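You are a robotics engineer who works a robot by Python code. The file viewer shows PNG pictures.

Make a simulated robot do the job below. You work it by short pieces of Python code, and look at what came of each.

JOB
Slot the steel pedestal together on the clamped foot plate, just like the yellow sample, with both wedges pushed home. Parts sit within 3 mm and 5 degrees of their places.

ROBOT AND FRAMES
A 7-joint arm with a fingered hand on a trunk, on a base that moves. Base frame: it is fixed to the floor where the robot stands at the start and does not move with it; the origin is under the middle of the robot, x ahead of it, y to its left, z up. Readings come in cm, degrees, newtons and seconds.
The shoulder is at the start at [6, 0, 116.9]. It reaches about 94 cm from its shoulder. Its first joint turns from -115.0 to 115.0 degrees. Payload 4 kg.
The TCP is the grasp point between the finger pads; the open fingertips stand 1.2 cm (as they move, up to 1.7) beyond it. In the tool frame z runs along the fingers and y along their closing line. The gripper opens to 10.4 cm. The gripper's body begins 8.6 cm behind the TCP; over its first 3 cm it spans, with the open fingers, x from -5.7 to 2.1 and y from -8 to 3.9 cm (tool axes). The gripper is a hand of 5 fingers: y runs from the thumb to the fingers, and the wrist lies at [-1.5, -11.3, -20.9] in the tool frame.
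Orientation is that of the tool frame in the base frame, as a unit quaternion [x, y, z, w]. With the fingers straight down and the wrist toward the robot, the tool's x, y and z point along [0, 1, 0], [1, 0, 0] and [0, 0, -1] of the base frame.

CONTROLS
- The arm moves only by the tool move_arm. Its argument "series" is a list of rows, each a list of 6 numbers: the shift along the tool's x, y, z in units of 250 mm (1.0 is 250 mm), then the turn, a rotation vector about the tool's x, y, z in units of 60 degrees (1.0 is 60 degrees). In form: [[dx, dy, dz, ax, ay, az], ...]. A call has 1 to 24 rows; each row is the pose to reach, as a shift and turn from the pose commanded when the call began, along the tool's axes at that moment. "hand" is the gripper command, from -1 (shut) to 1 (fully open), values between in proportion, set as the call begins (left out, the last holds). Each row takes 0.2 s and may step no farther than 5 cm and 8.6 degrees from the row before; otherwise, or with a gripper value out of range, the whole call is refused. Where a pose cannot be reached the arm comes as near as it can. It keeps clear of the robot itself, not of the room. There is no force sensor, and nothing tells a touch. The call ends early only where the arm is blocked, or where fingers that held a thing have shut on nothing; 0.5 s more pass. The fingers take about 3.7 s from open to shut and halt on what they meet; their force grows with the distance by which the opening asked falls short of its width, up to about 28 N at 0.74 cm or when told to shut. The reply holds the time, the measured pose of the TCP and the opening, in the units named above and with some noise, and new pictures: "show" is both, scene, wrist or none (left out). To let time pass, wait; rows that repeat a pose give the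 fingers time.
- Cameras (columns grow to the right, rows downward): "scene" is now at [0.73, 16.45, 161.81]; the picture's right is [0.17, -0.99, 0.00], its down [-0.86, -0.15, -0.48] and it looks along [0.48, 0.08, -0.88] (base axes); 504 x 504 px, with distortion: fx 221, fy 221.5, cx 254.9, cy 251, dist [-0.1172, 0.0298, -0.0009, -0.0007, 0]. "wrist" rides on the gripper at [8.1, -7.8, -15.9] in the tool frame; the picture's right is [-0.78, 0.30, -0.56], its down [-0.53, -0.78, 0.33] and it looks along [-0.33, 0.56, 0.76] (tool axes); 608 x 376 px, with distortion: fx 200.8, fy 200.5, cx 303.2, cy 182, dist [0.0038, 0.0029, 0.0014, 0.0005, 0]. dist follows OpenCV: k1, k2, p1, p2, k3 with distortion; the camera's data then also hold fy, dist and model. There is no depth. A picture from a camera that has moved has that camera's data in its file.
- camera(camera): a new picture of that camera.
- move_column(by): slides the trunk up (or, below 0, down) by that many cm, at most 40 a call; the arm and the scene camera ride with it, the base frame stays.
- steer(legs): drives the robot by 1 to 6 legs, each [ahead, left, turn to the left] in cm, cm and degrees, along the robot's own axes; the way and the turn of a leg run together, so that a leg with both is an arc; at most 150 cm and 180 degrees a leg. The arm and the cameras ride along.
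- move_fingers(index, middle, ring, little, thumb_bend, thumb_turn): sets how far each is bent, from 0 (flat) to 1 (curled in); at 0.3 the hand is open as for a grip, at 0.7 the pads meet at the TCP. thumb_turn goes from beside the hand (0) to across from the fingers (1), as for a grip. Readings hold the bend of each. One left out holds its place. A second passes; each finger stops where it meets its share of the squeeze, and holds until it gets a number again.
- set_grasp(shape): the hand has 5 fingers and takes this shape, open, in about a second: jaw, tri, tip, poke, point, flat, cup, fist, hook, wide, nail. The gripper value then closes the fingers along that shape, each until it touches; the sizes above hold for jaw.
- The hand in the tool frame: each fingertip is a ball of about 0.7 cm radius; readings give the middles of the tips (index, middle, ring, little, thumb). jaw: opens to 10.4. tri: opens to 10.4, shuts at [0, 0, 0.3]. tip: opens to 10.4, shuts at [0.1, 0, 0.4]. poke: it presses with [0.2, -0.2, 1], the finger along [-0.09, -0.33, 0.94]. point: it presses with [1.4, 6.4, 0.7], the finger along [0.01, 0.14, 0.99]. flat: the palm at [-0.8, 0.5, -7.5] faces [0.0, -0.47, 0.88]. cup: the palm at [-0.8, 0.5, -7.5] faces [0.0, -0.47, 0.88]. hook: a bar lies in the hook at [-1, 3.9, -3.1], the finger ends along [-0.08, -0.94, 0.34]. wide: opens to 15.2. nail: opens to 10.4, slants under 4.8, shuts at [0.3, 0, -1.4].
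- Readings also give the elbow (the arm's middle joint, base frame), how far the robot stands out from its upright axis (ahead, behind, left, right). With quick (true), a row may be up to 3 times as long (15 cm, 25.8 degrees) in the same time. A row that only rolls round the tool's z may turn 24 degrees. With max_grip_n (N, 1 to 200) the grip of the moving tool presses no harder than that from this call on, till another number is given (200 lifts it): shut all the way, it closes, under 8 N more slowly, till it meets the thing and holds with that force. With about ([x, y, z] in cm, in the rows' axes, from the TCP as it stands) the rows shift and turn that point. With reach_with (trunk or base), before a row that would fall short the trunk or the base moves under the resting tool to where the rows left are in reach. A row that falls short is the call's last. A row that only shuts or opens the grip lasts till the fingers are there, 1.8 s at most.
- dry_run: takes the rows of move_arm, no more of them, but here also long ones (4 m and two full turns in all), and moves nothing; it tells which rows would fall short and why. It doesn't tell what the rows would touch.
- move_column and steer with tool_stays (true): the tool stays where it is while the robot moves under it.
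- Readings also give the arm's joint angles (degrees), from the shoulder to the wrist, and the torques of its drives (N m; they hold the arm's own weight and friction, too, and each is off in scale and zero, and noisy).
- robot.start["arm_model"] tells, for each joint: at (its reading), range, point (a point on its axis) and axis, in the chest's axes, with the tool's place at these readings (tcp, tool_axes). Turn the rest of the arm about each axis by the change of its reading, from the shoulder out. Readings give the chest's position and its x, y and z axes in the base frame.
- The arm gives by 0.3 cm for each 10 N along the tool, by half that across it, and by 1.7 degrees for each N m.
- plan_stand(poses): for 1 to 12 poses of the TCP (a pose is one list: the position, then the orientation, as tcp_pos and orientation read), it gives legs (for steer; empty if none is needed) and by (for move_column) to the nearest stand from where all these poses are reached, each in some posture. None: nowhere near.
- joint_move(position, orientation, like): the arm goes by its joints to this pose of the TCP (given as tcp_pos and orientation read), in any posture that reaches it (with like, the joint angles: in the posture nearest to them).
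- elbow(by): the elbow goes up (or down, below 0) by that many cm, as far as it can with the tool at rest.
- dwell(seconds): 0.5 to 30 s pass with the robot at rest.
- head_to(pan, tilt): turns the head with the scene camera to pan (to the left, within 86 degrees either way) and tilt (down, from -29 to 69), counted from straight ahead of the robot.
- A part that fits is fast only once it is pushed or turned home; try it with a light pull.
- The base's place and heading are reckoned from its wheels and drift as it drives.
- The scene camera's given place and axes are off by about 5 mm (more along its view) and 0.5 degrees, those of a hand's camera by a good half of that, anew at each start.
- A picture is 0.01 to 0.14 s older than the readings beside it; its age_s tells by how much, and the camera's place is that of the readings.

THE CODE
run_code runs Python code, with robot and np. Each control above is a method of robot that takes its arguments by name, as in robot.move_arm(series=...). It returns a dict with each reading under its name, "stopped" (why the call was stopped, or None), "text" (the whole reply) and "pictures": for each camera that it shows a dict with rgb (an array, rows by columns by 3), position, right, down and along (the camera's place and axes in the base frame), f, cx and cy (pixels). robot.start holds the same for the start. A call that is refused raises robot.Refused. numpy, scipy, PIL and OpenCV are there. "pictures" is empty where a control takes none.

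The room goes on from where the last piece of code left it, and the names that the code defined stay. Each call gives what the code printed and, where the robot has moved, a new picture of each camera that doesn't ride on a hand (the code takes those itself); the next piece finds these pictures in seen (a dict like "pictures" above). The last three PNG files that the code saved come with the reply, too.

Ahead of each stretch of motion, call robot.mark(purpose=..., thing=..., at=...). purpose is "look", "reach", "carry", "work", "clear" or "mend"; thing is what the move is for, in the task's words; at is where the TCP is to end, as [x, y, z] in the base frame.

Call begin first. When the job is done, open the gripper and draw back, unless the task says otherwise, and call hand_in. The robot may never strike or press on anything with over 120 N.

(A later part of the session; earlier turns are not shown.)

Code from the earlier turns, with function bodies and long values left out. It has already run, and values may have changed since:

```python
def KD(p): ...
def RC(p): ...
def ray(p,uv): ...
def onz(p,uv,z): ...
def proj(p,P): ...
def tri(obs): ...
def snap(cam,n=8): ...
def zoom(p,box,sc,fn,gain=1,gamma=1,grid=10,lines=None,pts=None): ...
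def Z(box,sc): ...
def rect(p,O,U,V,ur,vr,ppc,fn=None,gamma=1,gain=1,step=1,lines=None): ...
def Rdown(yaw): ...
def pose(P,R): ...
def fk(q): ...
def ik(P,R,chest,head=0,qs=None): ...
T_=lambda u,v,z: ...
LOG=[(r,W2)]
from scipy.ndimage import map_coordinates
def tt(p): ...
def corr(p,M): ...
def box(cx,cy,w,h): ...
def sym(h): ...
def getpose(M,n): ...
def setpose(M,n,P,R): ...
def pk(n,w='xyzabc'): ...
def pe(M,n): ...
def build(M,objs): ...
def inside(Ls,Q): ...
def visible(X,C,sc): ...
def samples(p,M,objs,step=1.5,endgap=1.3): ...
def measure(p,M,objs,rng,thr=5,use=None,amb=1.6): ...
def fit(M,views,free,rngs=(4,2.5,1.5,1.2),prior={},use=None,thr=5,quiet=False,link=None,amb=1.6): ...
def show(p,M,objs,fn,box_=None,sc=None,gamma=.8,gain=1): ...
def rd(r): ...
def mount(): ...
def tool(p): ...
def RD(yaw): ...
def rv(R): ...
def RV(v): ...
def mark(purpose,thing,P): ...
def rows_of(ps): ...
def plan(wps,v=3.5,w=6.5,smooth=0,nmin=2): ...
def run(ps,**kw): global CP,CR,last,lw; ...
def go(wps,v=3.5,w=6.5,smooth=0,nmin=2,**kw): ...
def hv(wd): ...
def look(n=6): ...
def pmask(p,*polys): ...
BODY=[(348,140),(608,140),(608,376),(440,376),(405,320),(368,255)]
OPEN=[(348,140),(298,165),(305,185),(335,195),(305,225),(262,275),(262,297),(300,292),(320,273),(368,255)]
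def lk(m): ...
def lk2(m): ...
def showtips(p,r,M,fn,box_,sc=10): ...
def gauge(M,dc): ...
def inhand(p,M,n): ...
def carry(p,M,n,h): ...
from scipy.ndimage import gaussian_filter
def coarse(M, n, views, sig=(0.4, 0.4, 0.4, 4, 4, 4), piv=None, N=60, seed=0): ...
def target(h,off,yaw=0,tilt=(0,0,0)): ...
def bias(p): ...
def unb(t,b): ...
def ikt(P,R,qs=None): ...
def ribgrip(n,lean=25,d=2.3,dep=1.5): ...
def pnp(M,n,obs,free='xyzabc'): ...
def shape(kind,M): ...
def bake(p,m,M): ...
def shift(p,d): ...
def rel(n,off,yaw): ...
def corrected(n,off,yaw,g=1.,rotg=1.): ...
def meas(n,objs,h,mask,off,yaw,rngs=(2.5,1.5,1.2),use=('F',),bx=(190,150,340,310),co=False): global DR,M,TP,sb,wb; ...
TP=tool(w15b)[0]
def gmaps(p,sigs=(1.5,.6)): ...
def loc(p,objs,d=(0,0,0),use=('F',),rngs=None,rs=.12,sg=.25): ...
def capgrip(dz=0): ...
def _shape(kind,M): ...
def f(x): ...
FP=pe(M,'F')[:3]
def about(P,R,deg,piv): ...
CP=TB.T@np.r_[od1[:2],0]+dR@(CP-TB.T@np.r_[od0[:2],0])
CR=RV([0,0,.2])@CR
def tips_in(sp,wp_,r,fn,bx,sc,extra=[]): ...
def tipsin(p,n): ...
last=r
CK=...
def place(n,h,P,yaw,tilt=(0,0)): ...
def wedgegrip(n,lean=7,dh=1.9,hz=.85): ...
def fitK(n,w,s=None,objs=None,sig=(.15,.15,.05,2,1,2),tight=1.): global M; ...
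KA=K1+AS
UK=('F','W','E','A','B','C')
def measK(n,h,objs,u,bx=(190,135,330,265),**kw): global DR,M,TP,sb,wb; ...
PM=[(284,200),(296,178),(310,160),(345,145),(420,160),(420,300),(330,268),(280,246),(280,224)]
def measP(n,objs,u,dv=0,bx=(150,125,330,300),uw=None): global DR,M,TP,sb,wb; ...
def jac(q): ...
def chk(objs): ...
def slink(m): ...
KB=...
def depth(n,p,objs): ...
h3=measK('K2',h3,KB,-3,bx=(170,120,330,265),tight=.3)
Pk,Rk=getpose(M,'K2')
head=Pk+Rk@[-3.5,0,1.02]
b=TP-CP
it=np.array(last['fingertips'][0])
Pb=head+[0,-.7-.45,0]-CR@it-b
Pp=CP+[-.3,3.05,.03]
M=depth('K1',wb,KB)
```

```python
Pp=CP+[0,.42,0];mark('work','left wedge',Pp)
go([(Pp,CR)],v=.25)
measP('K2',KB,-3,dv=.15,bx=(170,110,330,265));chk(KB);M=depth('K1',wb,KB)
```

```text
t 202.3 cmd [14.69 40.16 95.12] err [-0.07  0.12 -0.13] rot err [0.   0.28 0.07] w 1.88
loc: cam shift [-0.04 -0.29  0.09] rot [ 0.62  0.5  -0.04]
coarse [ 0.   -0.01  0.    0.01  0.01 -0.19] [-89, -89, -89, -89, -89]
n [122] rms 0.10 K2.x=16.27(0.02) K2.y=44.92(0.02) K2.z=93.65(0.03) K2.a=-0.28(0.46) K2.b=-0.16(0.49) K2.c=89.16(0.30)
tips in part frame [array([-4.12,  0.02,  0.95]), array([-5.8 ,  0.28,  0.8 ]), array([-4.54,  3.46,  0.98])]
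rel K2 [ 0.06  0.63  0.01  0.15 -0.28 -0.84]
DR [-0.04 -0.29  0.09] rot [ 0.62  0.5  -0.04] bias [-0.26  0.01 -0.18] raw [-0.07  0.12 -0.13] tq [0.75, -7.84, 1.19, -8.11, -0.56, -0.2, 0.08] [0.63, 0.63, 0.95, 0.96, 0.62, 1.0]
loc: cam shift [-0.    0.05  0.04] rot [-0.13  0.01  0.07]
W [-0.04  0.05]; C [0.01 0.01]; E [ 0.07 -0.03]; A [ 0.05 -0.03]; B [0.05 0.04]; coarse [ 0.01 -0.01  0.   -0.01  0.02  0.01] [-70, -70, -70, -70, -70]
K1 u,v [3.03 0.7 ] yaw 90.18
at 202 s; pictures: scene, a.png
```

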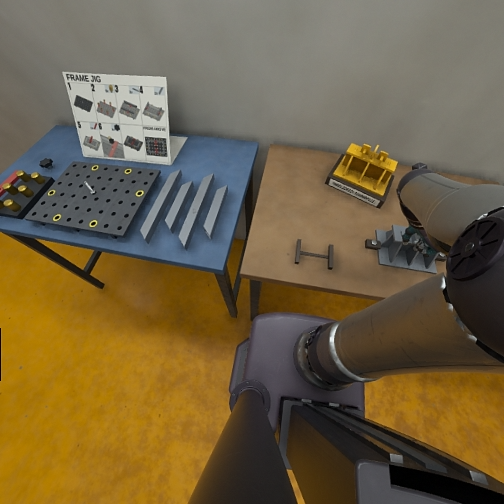

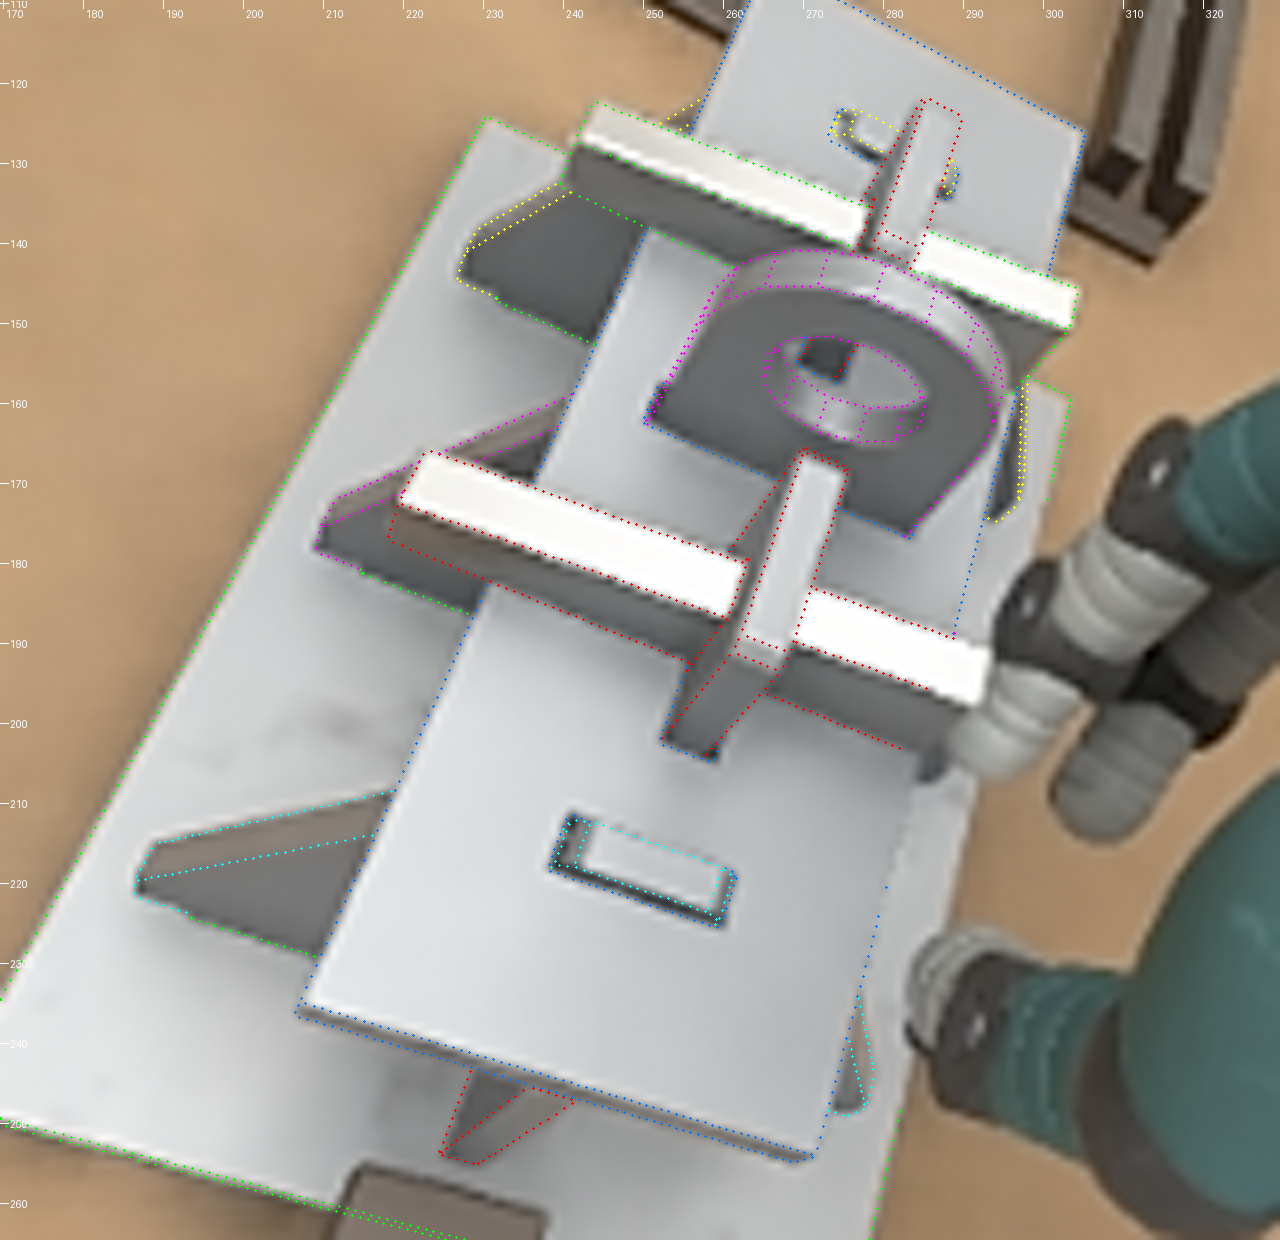

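```python
import io,contextlib
def ends(p,n):
    # positions (along v, from the foot's centre) of the wedge's top face ends, of the lug's top and of the cap's edges
    q=corr(p,M);g=(p['rgb'].astype(np.float32)/255)**2.2;g=g.mean(2);P,R=getpose(M,n);out=[]
    def edge(pts):
        t=np.linspace(-.35,.35,71);pr=np.mean([map_coordinates(g,proj(q,x+t[:,None]*[0,1,0]).T[::-1],order=3) for x in pts],0)
        d=abs(np.gradient(gaussian_filter(pr,2)));k=d>d.max()*.6;return np.mean([x[1] for x in pts])-FP[1]+(t*d*k).sum()/(d*k).sum()
    for x,z in[(-3.5,2.),(3.5,1.)]: out.append(edge([P+R@[x,y,z] for y in np.linspace(-.2,.2,5)]))
    return np.array(out)
Ms=dict(M)
for l,p in LOG[-17:]:
    if np.linalg.norm(tool(p)[0]-FP)>25 or l['time_s']<176: continue
    p=dict(p);pmask(p,BODY,PM,CK)
    with contextlib.redirect_stdout(io.StringIO()):
        M['K1.y']=FP[1]+.78;pb=loc(p,KA,(-.15,-.1,0),use=UK,rs=.25);m=depth('K1',pb,KA)
        mw=fit(M,[(pb,KA)],['W.y'],rngs=(2,1.5,1.2),amb=0,use=['W'],quiet=True);mc=fit(M,[(pb,KA)],['C.y'],rngs=(2,1.5,1.2),amb=0,use=['C'],quiet=True)
    print(l['time_s'],'cam',pb['position']-FP,'K1 %.2f'%(m['K1.y']-FP[1]),ends(pb,'K1')+[3.5,-3.5],'W %.2f C %.2f'%(mw['W.y']-FP[1],mc['C.y']-FP[1]))
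M=Ms
```

```text
177.3 cam [-8.11  0.17 26.26] K1 0.90 [0.94 0.88] W 0.07 C 0.00
190.9 cam [-10.14  -1.8   27.14] K1 0.89 [0.84 0.87] W 0.07 C 0.00
193.0 cam [-10.07   1.26  26.01] K1 0.79 [0.84 0.75] W 0.07 C -0.01
193.9 cam [-9.87  1.46 25.91] K1 0.79 [0.82 0.73] W 0.06 C -0.01
195.2 cam [-9.77  2.23 25.91] K1 0.79 [0.83 0.73] W 0.05 C -0.01
196.7 cam [-9.62  3.42 25.9 ] K1 0.74 [0.79 0.65] W 0.04 C -0.05
198.1 cam [-9.61  3.38 25.87] K1 0.71 [0.78 0.63] W 0.04 C -0.05
199.8 cam [-11.34  -0.22  25.81] K1 0.71 [0.8  0.69] W 0.05 C -0.01
201.4 cam [-11.73   2.71  25.81] K1 0.68 [0.74 0.62] W 0.04 C -0.02
202.3 cam [-11.7    2.84  25.91] K1 0.70 [0.74 0.61] W 0.06 C -0.01
at 202 s; pictures: none, as the robot has not moved
```

```python
Pp=CP+[.03,.22,0];mark('work','left wedge',Pp)
go([(Pp,CR)],v=.25)
measP('K2',KB,-3,dv=.06,bx=(170,110,330,265));chk(KB);M=depth('K1',wb,KB)
```

```text
t 202.9 cmd [14.72 40.38 95.12] err [ 0.01  0.03 -0.05] rot err [ 0.02  0.28 -0.  ] w 1.89
loc: cam shift [-0.11 -0.34 -0.03] rot [0.71 0.48 0.01]
coarse [-0.   -0.01 -0.   -0.05  0.01  0.41] [-88, -88, -88, -88, -88]
n [121] rms 0.10 K2.x=16.26(0.02) K2.y=44.98(0.02) K2.z=93.66(0.03) K2.a=-0.18(0.47) K2.b=-0.12(0.49) K2.c=89.74(0.30)
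tips in part frame [array([-4.06,  0.  ,  0.9 ]), array([-5.74,  0.29,  0.75]), array([-4.45,  3.45,  0.92])]
rel K2 [ 0.06  0.7   0.01  0.12 -0.18 -0.26]
DR [-0.11 -0.34 -0.03] rot [0.71 0.48 0.01] bias [-0.24 -0.09 -0.22] raw [ 0.01  0.05 -0.05] tq [0.13, -8.04, 1.77, -8.84, -0.68, -0.77, 0.12] [0.63, 0.63, 0.95, 0.96, 0.62, 1.0]
loc: cam shift [0.03 0.07 0.05] rot [-0.14  0.06 -0.  ]
W [-0.04  0.04]; C [ 0.02 -0.  ]; E [ 0.08 -0.05]; A [ 0.05 -0.03]; B [0.06 0.03]; coarse [-0.   -0.03 -0.   -0.   -0.   -0.01] [-70, -70, -70, -70, -70]
K1 u,v [3.04 0.68] yaw 90.19
at 203 s; pictures: scene, a.png
```

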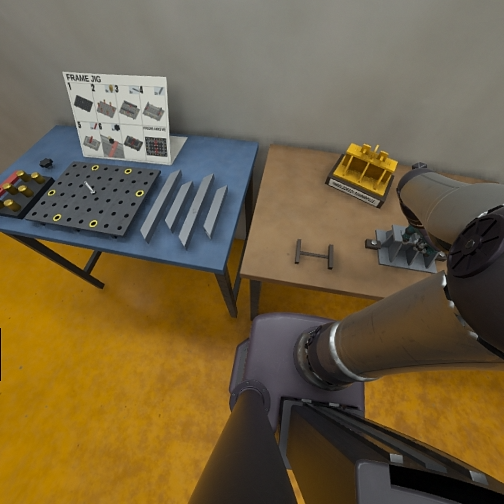

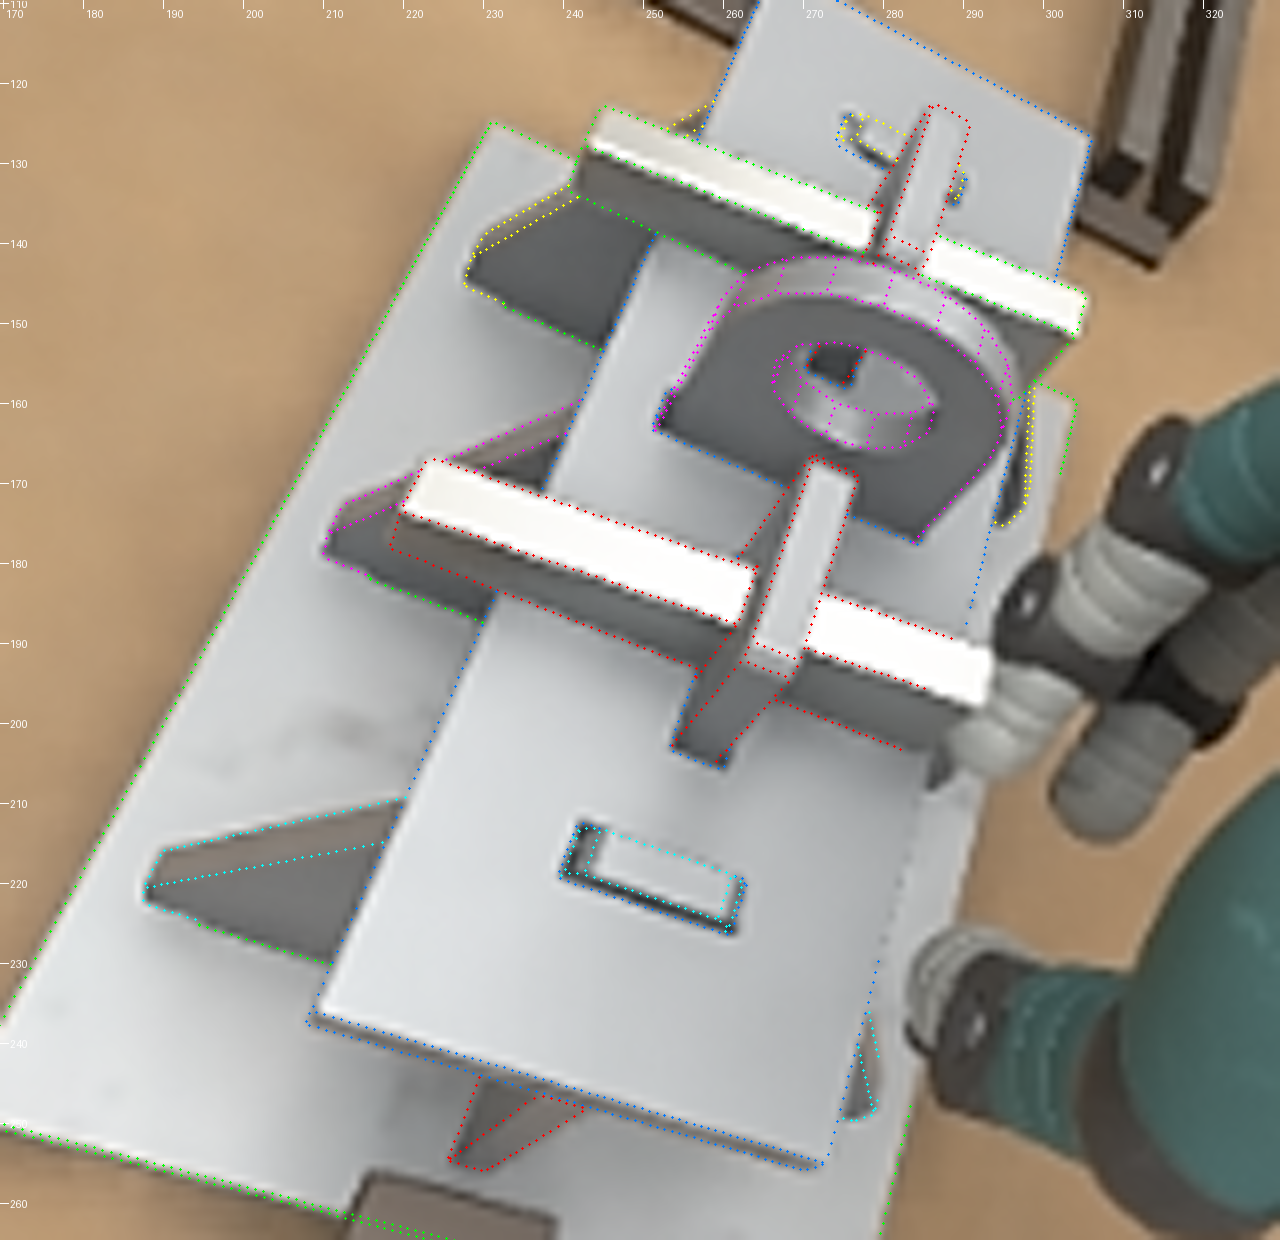

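```python
Pe=np.array([15.,32.5,101.]);mark('clear','left wedge',Pe)
go([(CP+[0,-1.6,.3],CR)],v=1.2)
measP('K2',KB,-3,dv=-.02,bx=(150,100,330,265));chk(KB);M=depth('K1',wb,KB)
go([(Pe,CR)],v=1.2,hand=1,max_grip_n=200)
w,sb=look(10);pmask(w,BODY,OPEN);wb=loc(w,KB,(-.15,-.05,0),use=UK,rs=.25);DR=wb['position']-w['position'];chk(KB)
for n in('K1','K2'): M=depth(n,wb,KB);print(ends(wb,n)+[3.5,-3.5])
show(wb,M,KB,'b.png',(120,90,300,290))
```

```text
t 204.1 cmd [14.72 38.78 95.42] err [-0.02  0.09 -0.01] rot err [0.05 0.28 0.21] w 1.93
loc: cam shift [-0.09 -0.07 -0.04] rot [ 0.35  0.4  -0.11]
coarse [-0.01  0.04 -0.   -0.01 -0.01  0.01] [-102, -102, -102, -102, -102]
n [145] rms 0.11 K2.x=16.26(0.02) K2.y=45.00(0.02) K2.z=93.65(0.03) K2.a=-0.37(0.43) K2.b=-0.07(0.49) K2.c=89.72(0.29)
tips in part frame [array([-5.48, -0.  ,  1.28]), array([-7.16,  0.28,  1.13]), array([-5.87,  3.45,  1.31])]
rel K2 [ 0.06  0.72  0.    0.07 -0.37 -0.28]
DR [-0.09 -0.07 -0.04] rot [ 0.35  0.4  -0.11] bias [-0.25  0.11 -0.14] raw [-0.02  0.09 -0.01] tq [1.76, -7.92, 0.62, -6.93, -0.58, 0.07, -0.03] [0.63, 0.63, 0.95, 0.96, 0.62, 1.0]
loc: cam shift [-0.03  0.04  0.05] rot [-0.09 -0.05  0.01]
W [-0.03  0.04]; C [0.   0.01]; E [0.06 0.  ]; A [0.03 0.03]; B [0.04 0.06]; coarse [ 0.   -0.02  0.   -0.02  0.    0.05] [-67, -67, -67, -67, -67]
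K1 u,v [3.04 0.68] yaw 90.12
t 206.6 cmd [ 15.   32.5 101. ] err [ 0.09  0.16 -0.09] rot err [0.12 0.34 0.07] w 9.67
loc: cam shift [-0.26 -0.23  0.02] rot [0.29 0.15 0.05]
loc: cam shift [ 0.04 -0.05  0.02] rot [0.08 0.05 0.02]
W [-0.03 -0.  ]; C [-0.   -0.01]; E [ 0.05 -0.01]; A [0.04 0.01]; B [0.04 0.02]; coarse [-0.01 -0.02 -0.    0.02 -0.03 -0.12] [-60, -60, -60, -60, -60]
K1 u,v [3.02 0.69] yaw 90.19
[0.62 0.67]
coarse [-0.03  0.01 -0.   -0.03 -0.06  0.06] [-97, -97, -97, -97, -97]
K2 u,v [-2.97  0.75] yaw 89.74
[0.77 0.73]
at 210 s; pictures: scene, a.png, b.png
```

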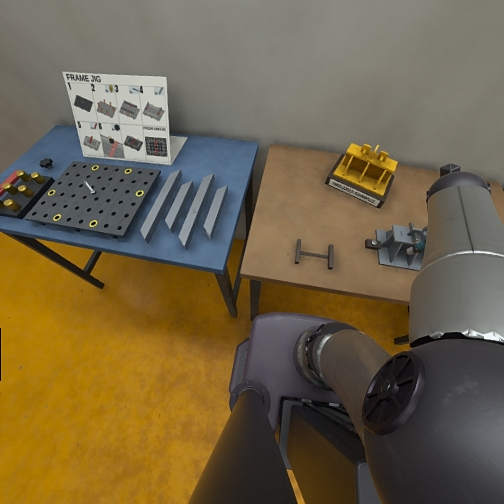

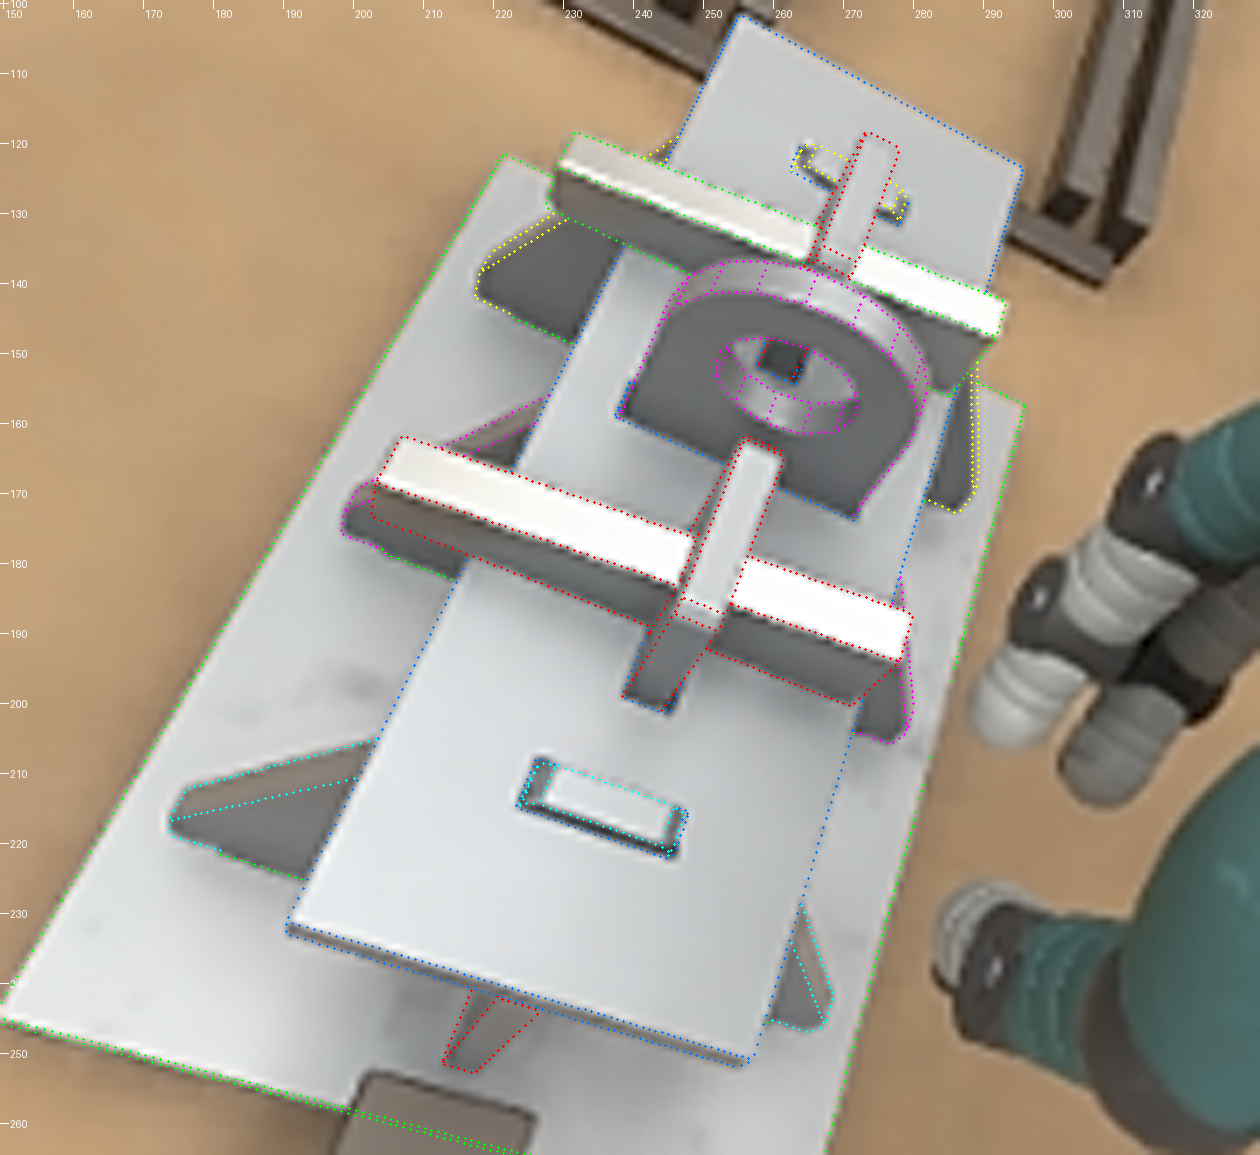

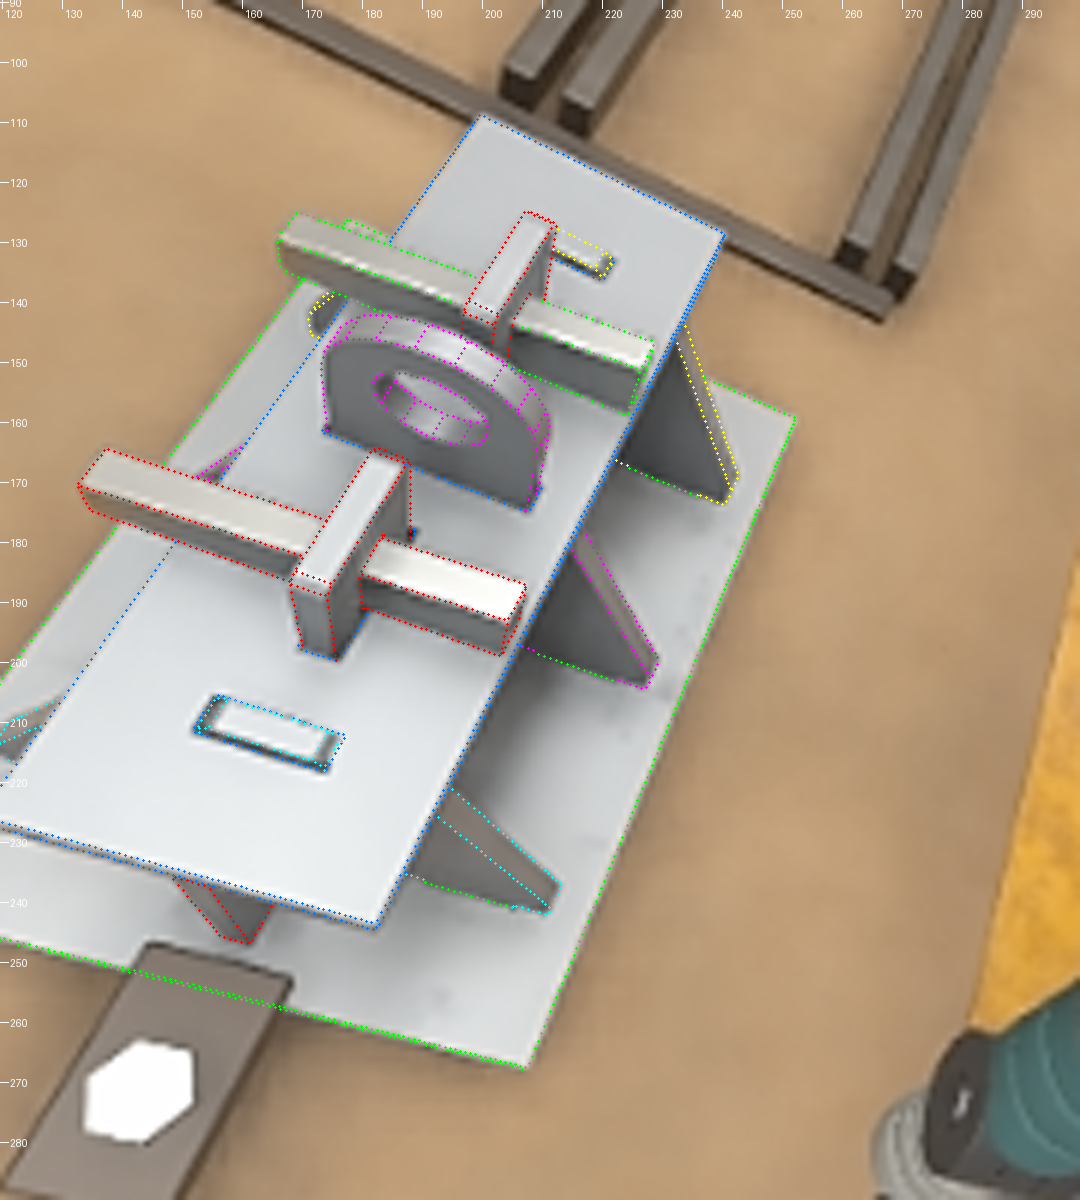

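```python
def final():
    global wb,sb,M
    w,sb=look(10);pmask(w,BODY,OPEN)
    with contextlib.redirect_stdout(io.StringIO()):
        wb=loc(w,KB,DR,use=UK,rs=.25)
        for n in('K1','K2'): M=depth(n,wb,KB)
        mw=fit(M,[(wb,KB)],['W.y'],rngs=(2,1.5,1.2),amb=0,use=['W'],quiet=True)
    for n in('K1','K2'): print(n,pe(M,n)[:2]-FP[:2],round(M[n+'.c'],2),ends(wb,n)+[3.5,-3.5])
    print('W',round(mw['W.y']-FP[1],3))
final()
r=robot.dwell(seconds=12);print(r['time_s'],r['gripper_width'])
final()
```

```text
K1 [3.02 0.69] 90.21 [0.62 0.67]
K2 [-2.97  0.75] 89.74 [0.77 0.74]
W 0.063
229.2 9.67
K1 [3.02 0.69] 90.23 [0.62 0.67]
K2 [-2.97  0.75] 89.73 [0.77 0.73]
W 0.063
at 233 s; pictures: scene
```

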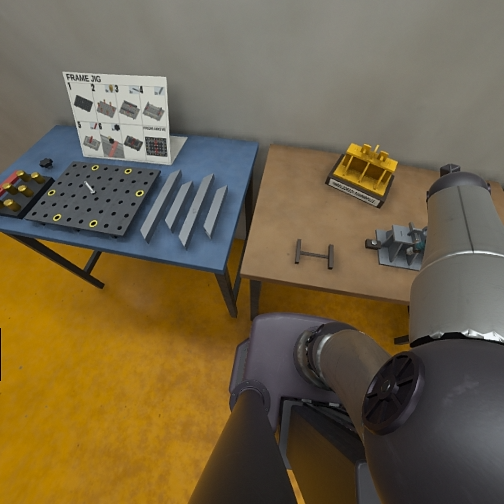

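```python
last=r;print(r['fingertips'])
Pk,Rk=getpose(M,'K2');tipc=Pk+Rk@[3.5,0,.5];b=np.array([-.25,.12,-.12])
mt=np.array(r['fingertips'][1]);Pb=tipc+[0,.63+.5,0]-CR@mt-b;print(Pb)
ps=plan([(Pb+[0,.7,5.8],CR),(Pb,CR)],v=2.8,smooth=1.)
for P,R in ps: print([P+R@np.array(r['fingertips'][i])+b-FP for i in(0,1,4)])
d=robot.dry_run(series=rows_of(ps));print(d['text'][:60])
if 'every row' in d['text']:
    mark('mend','left wedge',Pb+[0,-.8,0]);run(ps)
    w,sb=look();print(last['joint torques'],last['joint angles']);pmask(w,BODY,OPEN);show(shift(w,DR),M,KB,'a.png',(220,70,440,290))
```

```text
[[0.89, 5.9, 0.34], [-0.94, 5.85, 0.43], [-2.48, -0.67, -5.5], [-3.62, -0.85, -6.24], [-0.03, -5.89, 0.22]]
[10.8  51.14 94.75]
[array([  1.33, -10.65,  14.84]), array([  1.06, -12.43,  14.54]), array([-10.48, -10.1 ,  14.73])]
[array([ 0.97, -8.98, 14.8 ]), array([  0.7 , -10.76,  14.5 ]), array([-10.84,  -8.43,  14.69])]
[array([ 0.43, -6.47, 14.74]), array([ 0.16, -8.26, 14.44]), array([-11.39,  -5.93,  14.63])]
[array([-0.12, -3.96, 14.68]), array([-0.39, -5.75, 14.38]), array([-11.93,  -3.42,  14.57])]
[array([-0.66, -1.46, 14.62]), array([-0.93, -3.25, 14.32]), array([-12.47,  -0.92,  14.51])]
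[array([-1.2 ,  1.05, 14.56]), array([-1.47, -0.74, 14.26]), array([-13.02,   1.59,  14.45])]
[array([-1.75,  3.55, 14.5 ]), array([-2.02,  1.76, 14.2 ]), array([-13.56,   4.09,  14.39])]
[array([-2.26,  5.91, 14.32]), array([-2.53,  4.12, 14.01]), array([-14.08,   6.45,  14.21])]
[array([-2.59,  7.27, 13.25]), array([-2.86,  5.48, 12.94]), array([-14.4 ,   7.82,  13.14])]
[array([-2.68,  7.47, 11.15]), array([-2.95,  5.68, 10.85]), array([-14.5 ,   8.01,  11.04])]
[array([-2.68,  7.27,  9.45]), array([-2.95,  5.48,  9.15]), array([-14.5 ,   7.81,   9.34])]
[array([-2.68,  7.16,  8.6 ]), array([-2.95,  5.38,  8.3 ]), array([-14.5 ,   7.71,   8.49])]
every row is in reach
fingertips at the last pose, as now be
t 237.5 cmd [10.8  51.14 94.75] err [ 0.02  0.35 -0.11] rot err [0.02 0.27 0.1 ] w 9.67
[1.28, -12.31, 1.02, -6.68, -0.64, 0.25, 0.04] [22.3, 17.3, 14.7, 102.2, -47.7, 63.7, 115.0]
at 240 s; pictures: scene, a.png
```

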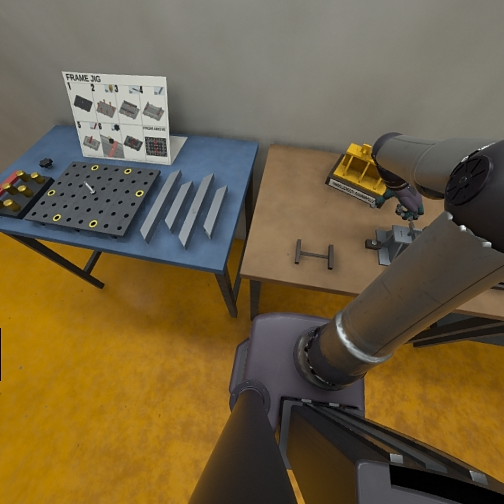

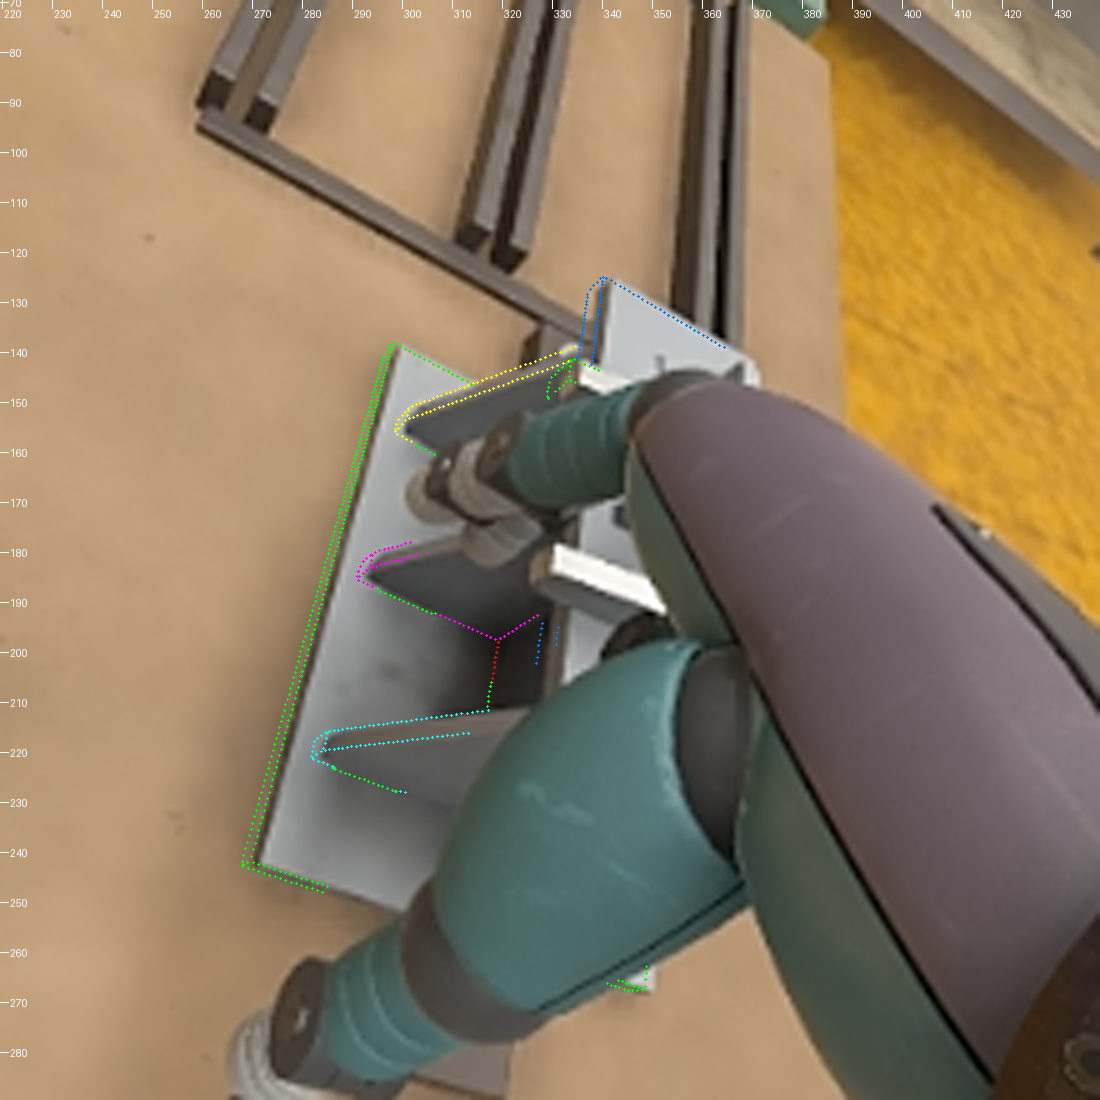

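```python
BM=[[(298,168),(308,157),(318,151),(342,144),(352,141),(366,142),(420,170),(440,300),(262,300),(262,270),(278,258),(298,249),(306,230),(320,210),(338,197),(340,192),(350,191),(342,172),(330,174),(324,183),(314,185),(309,176)]]
def measB(show_=True):
    global wb,sb,M,DR,TP
    w=tt(snap('wrist',5));pmask(w,BODY,*BM)
    with contextlib.redirect_stdout(io.StringIO()): wb=loc(w,KB,DR,use=('F','A','B','E'),rs=.25)
    DR=wb['position']-w['position'];TP=tool(wb)[0]
    mc=fit(M,[(wb,KB)],['C.y'],rngs=(2,1.5,1.2),amb=0,use=['C'],quiet=True)
    print('DR',DR,'rot',rv(RC(wb).T@RC(w)),'bias',TP-CP,'C %.3f'%(mc['C.y']-FP[1]),'tips K1 %.3f K2 %.3f'%(ends(wb,'K1')[1]-3.5,ends(wb,'K2')[1]-3.5),last['joint torques']);tipsin(wb,'K2')
    if show_: show(wb,M,KB,'a.png',(255,110,385,260))
    return w
DR=np.array([-.15,-.1,0]);wB0=measB()
```

```text
DR [-0.25 -0.03 -0.15] rot [-0.01 -0.01 -0.02] bias [-0.23  0.32 -0.24] C 0.016 tips K1 0.610 K2 0.677 [1.28, -12.31, 1.02, -6.68, -0.64, 0.25, 0.04]
tips in part frame [array([ 6.63, -0.28,  0.65]), array([ 4.84, -0.01,  0.35]), array([ 7.09, 11.54,  0.69])]
at 242 s; pictures: a.png
```

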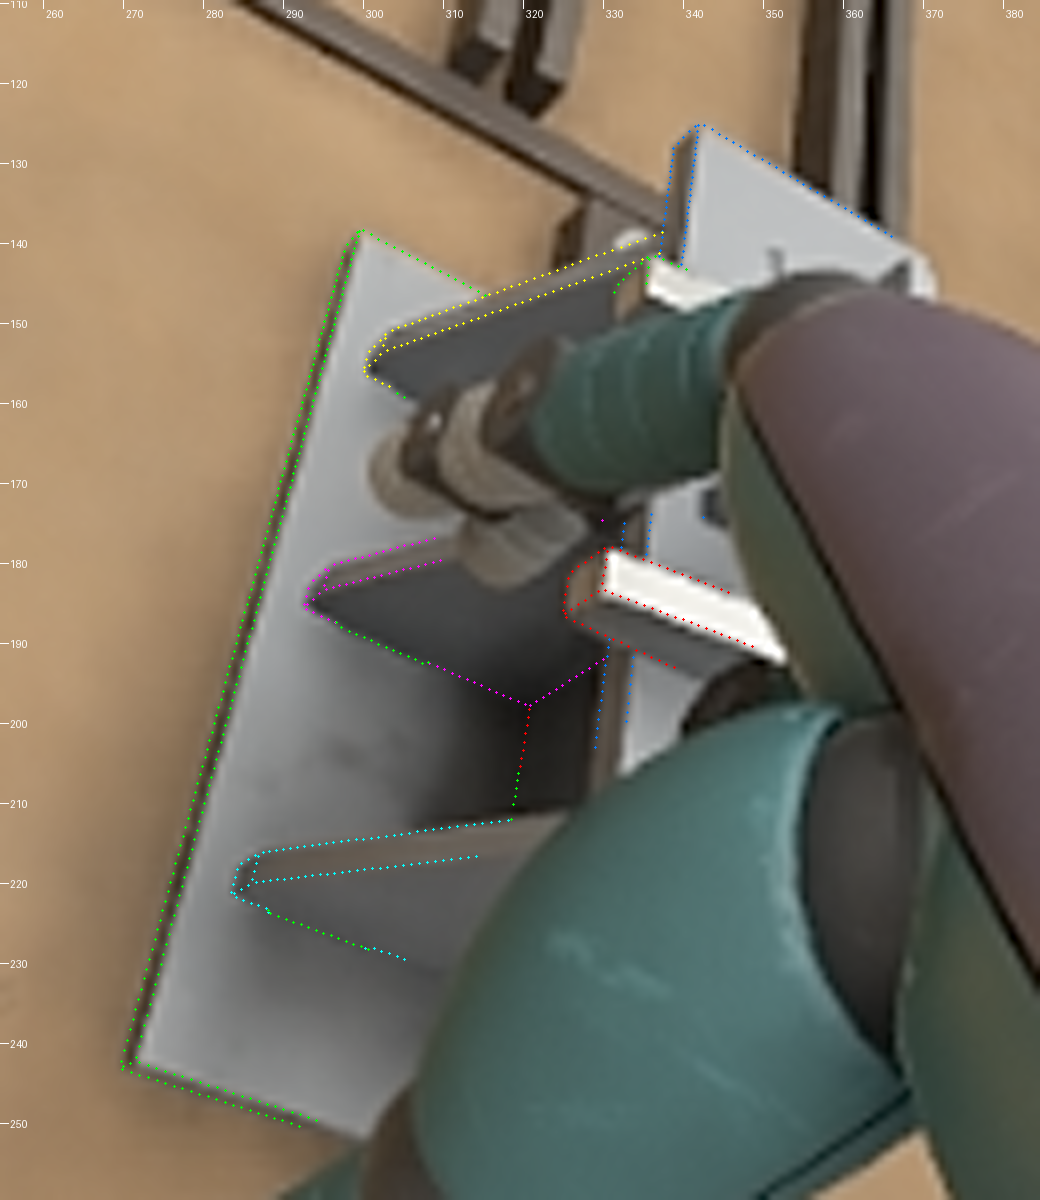

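```python
go([(CP+[0,-.92,.12],CR)],v=.35);wB1=measB()
```

```text
t 245.8 cmd [10.8  50.22 94.87] err [-0.06  0.17 -0.12] rot err [0.13 0.37 0.4 ] w 9.57
DR [-0.18  0.01 -0.09] rot [-0.03  0.05  0.05] bias [-0.26  0.18 -0.2 ] C -0.062 tips K1 0.549 K2 0.458 [2.44, -12.91, 0.28, -5.91, -0.42, 0.88, 0.01]
tips in part frame [array([ 5.61, -0.25,  0.79]), array([ 4.02, -0.  ,  0.55]), array([ 6.  , 11.57,  0.87])]
at 247 s; pictures: scene, a.png
```

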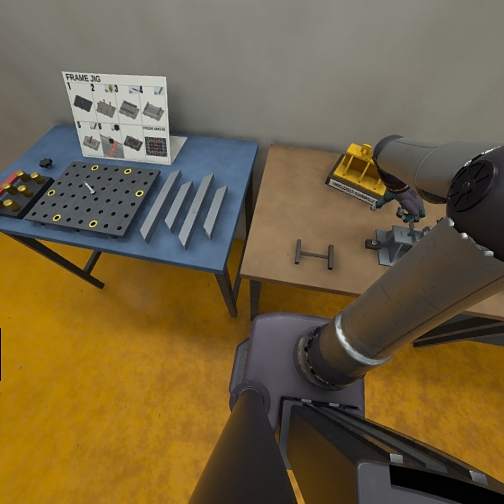

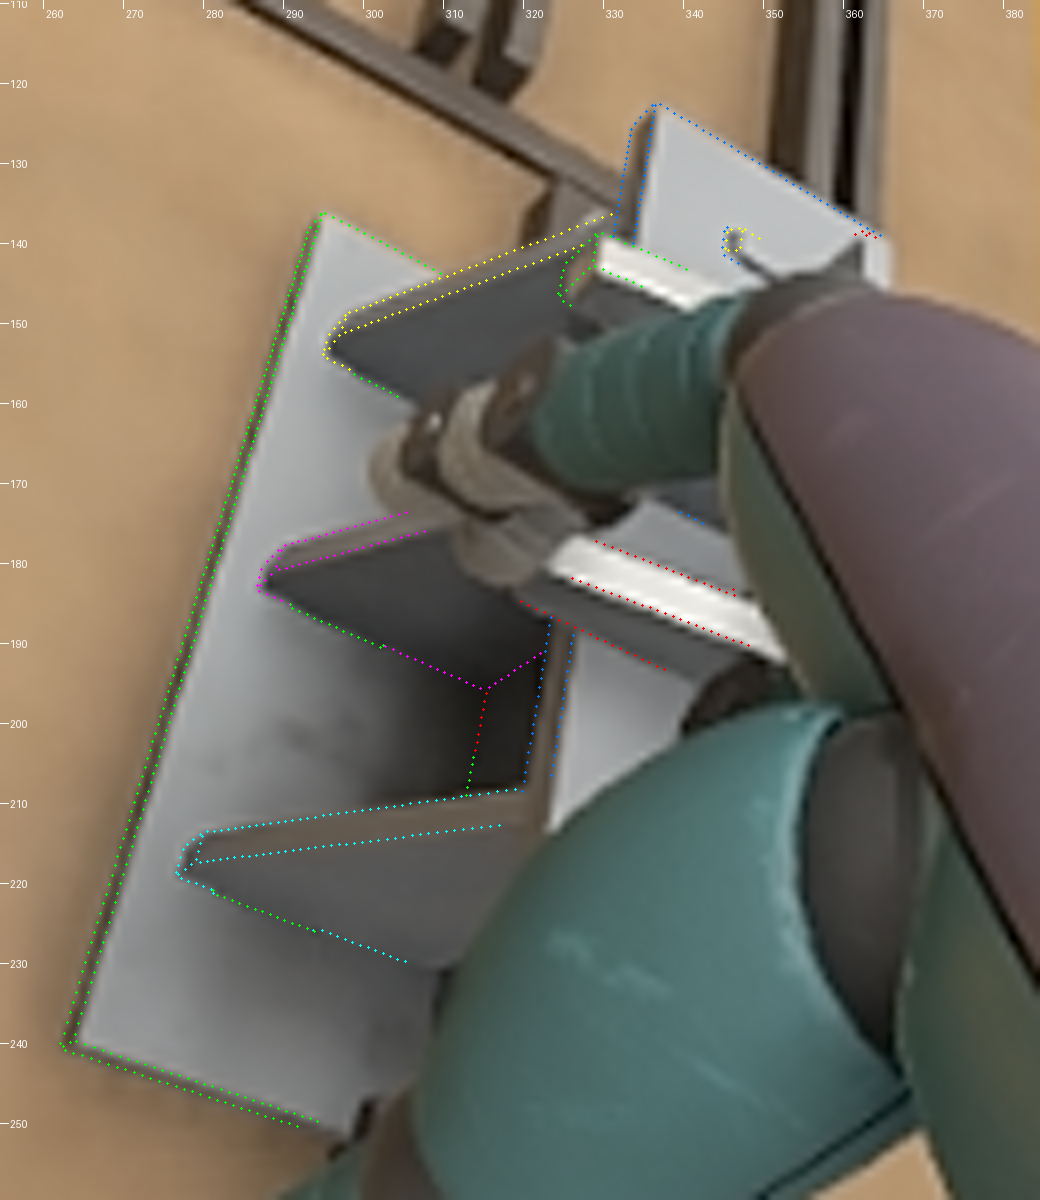

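```python
wB2=measB(False)
def capback(p):
    q=corr(p,M);g=((p['rgb'].astype(np.float32)/255)**2.2).mean(2);out=[]
    for us in[(-5.8,-5.3,-4.8),(5.5,6.5,7.5)]:
        t=np.linspace(-.35,.35,71);pr=np.mean([map_coordinates(g,proj(q,FP+[u,2.9,7.8]+t[:,None]*[0,1,0]).T[::-1],order=3) for u in us],0)
        d=abs(np.gradient(gaussian_filter(pr,2)));k=d>d.max()*.6;out.append((t*d*k).sum()/(d*k).sum())
    return np.round(out,3)
for p in(wB0,wB1,wB2):
    with contextlib.redirect_stdout(io.StringIO()): pb=loc(p,KB,DR,use=('F',),rs=.12)
    print(list(capback(pb)),'K1 %.3f K2 %.3f'%(ends(pb,'K1')[1]-3.5,ends(pb,'K2')[1]-3.5))
s=tt(snap('scene',4));zoom(s,(360,190,450,280),10,'b.png')
```

```text
DR [-0.23 -0.   -0.09] rot [-0.02  0.01  0.06] bias [-0.27  0.23 -0.23] C -0.033 tips K1 0.565 K2 0.454 [2.44, -12.91, 0.28, -5.91, -0.42, 0.88, 0.01]
tips in part frame [array([ 5.67, -0.24,  0.78]), array([4.08, 0.01, 0.53]), array([ 6.04, 11.58,  0.83])]
[np.float64(0.038), np.float64(0.006)] K1 0.634 K2 0.692
[np.float64(0.16), np.float64(0.175)] K1 0.780 K2 0.621
[np.float64(0.19), np.float64(0.184)] K1 0.779 K2 0.617
at 252 s; pictures: b.png
```

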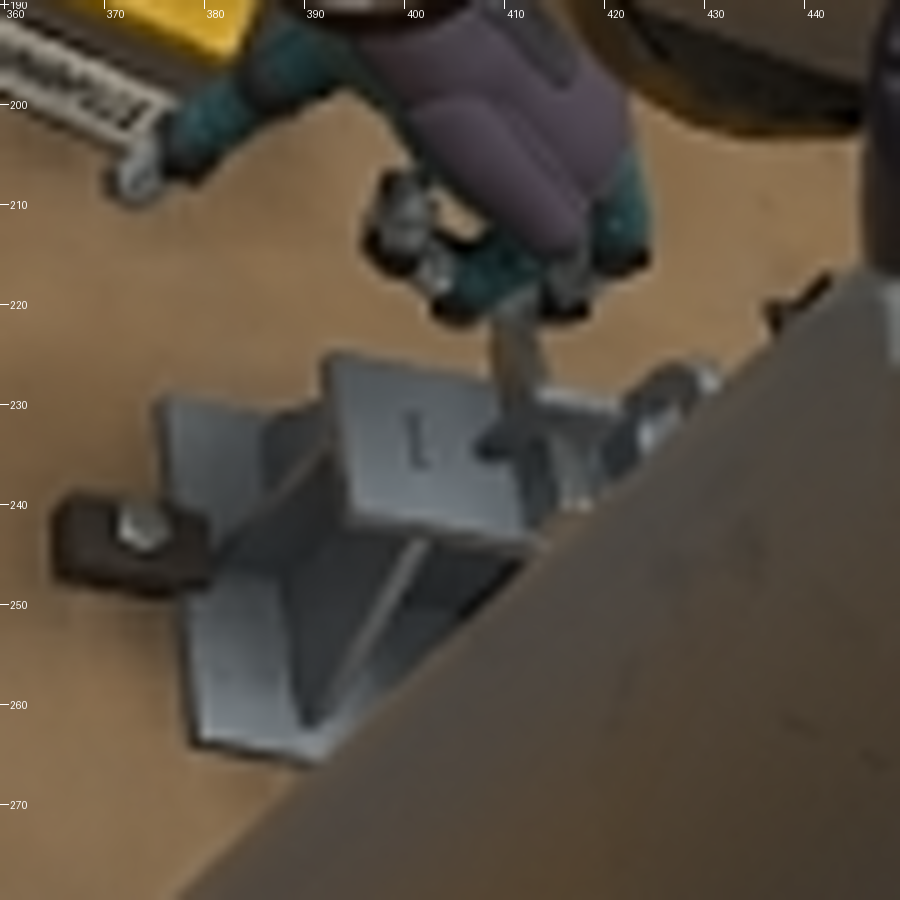

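```python
M['K2.y']=FP[1]+.51;M['K1.y']=FP[1]+.62
Pk,Rk=getpose(M,'K1');tipc=Pk+Rk@[3.5,0,.55];b=np.array([-.27,.25,-.22])
R2=RV([-10,0,0])@CR;mt=np.array(last['fingertips'][1]);Pb=tipc+[0,.63+.55,0]-R2@mt-b;print(Pb,R2[:,2])
print('ring/little',[Pb+b+R2@np.array(x)-FP for x in[(-2.7,1.5,-3),(-2.7,0,-3),(-4.2,1.5,-4.2),(-5.7,3.9,-8.6)]])
ps=plan([(CP+[.3,1.,0],CR),(Pb,R2)],v=1.5,smooth=.4)
d=robot.dry_run(series=rows_of(ps));print(d['text'][:30])
if 'every row' in d['text']:
    mark('mend','right wedge',Pb+[0,-.7,0]);run(ps)
    wB3=measB();tipsin(wb,'K1')
```

```text
[16.77 50.79 94.58] [ 0.02 -0.06 -1.  ]
ring/little [array([-1.62,  4.09, 11.71]), array([-3.11,  4.27, 11.66]), array([-1.84,  2.67, 12.99]), array([ 0.25,  1.16, 17.54])]
every row is in reach
fingerti
t 255.8 cmd [16.77 50.79 94.58] err [-0.02  0.27 -0.17] rot err [ 0.36  0.19 -0.04] w 9.64
DR [-0.1  -0.15 -0.05] rot [-0.03  0.17 -0.07] bias [-0.17  0.1  -0.23] C -0.051 tips K1 0.501 K2 0.455 [1.25, -14.43, 0.95, -7.2, -0.71, 0.38, 0.02]
tips in part frame [array([ 6.27, -6.3 ,  0.41]), array([ 4.47, -6.09,  0.45]), array([6.76, 5.52, 0.37])]
tips in part frame [array([ 6.13, -0.37,  0.47]), array([ 4.33, -0.14,  0.51]), array([ 6.72, 11.44,  0.5 ])]
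at 257 s; pictures: scene, a.png
```

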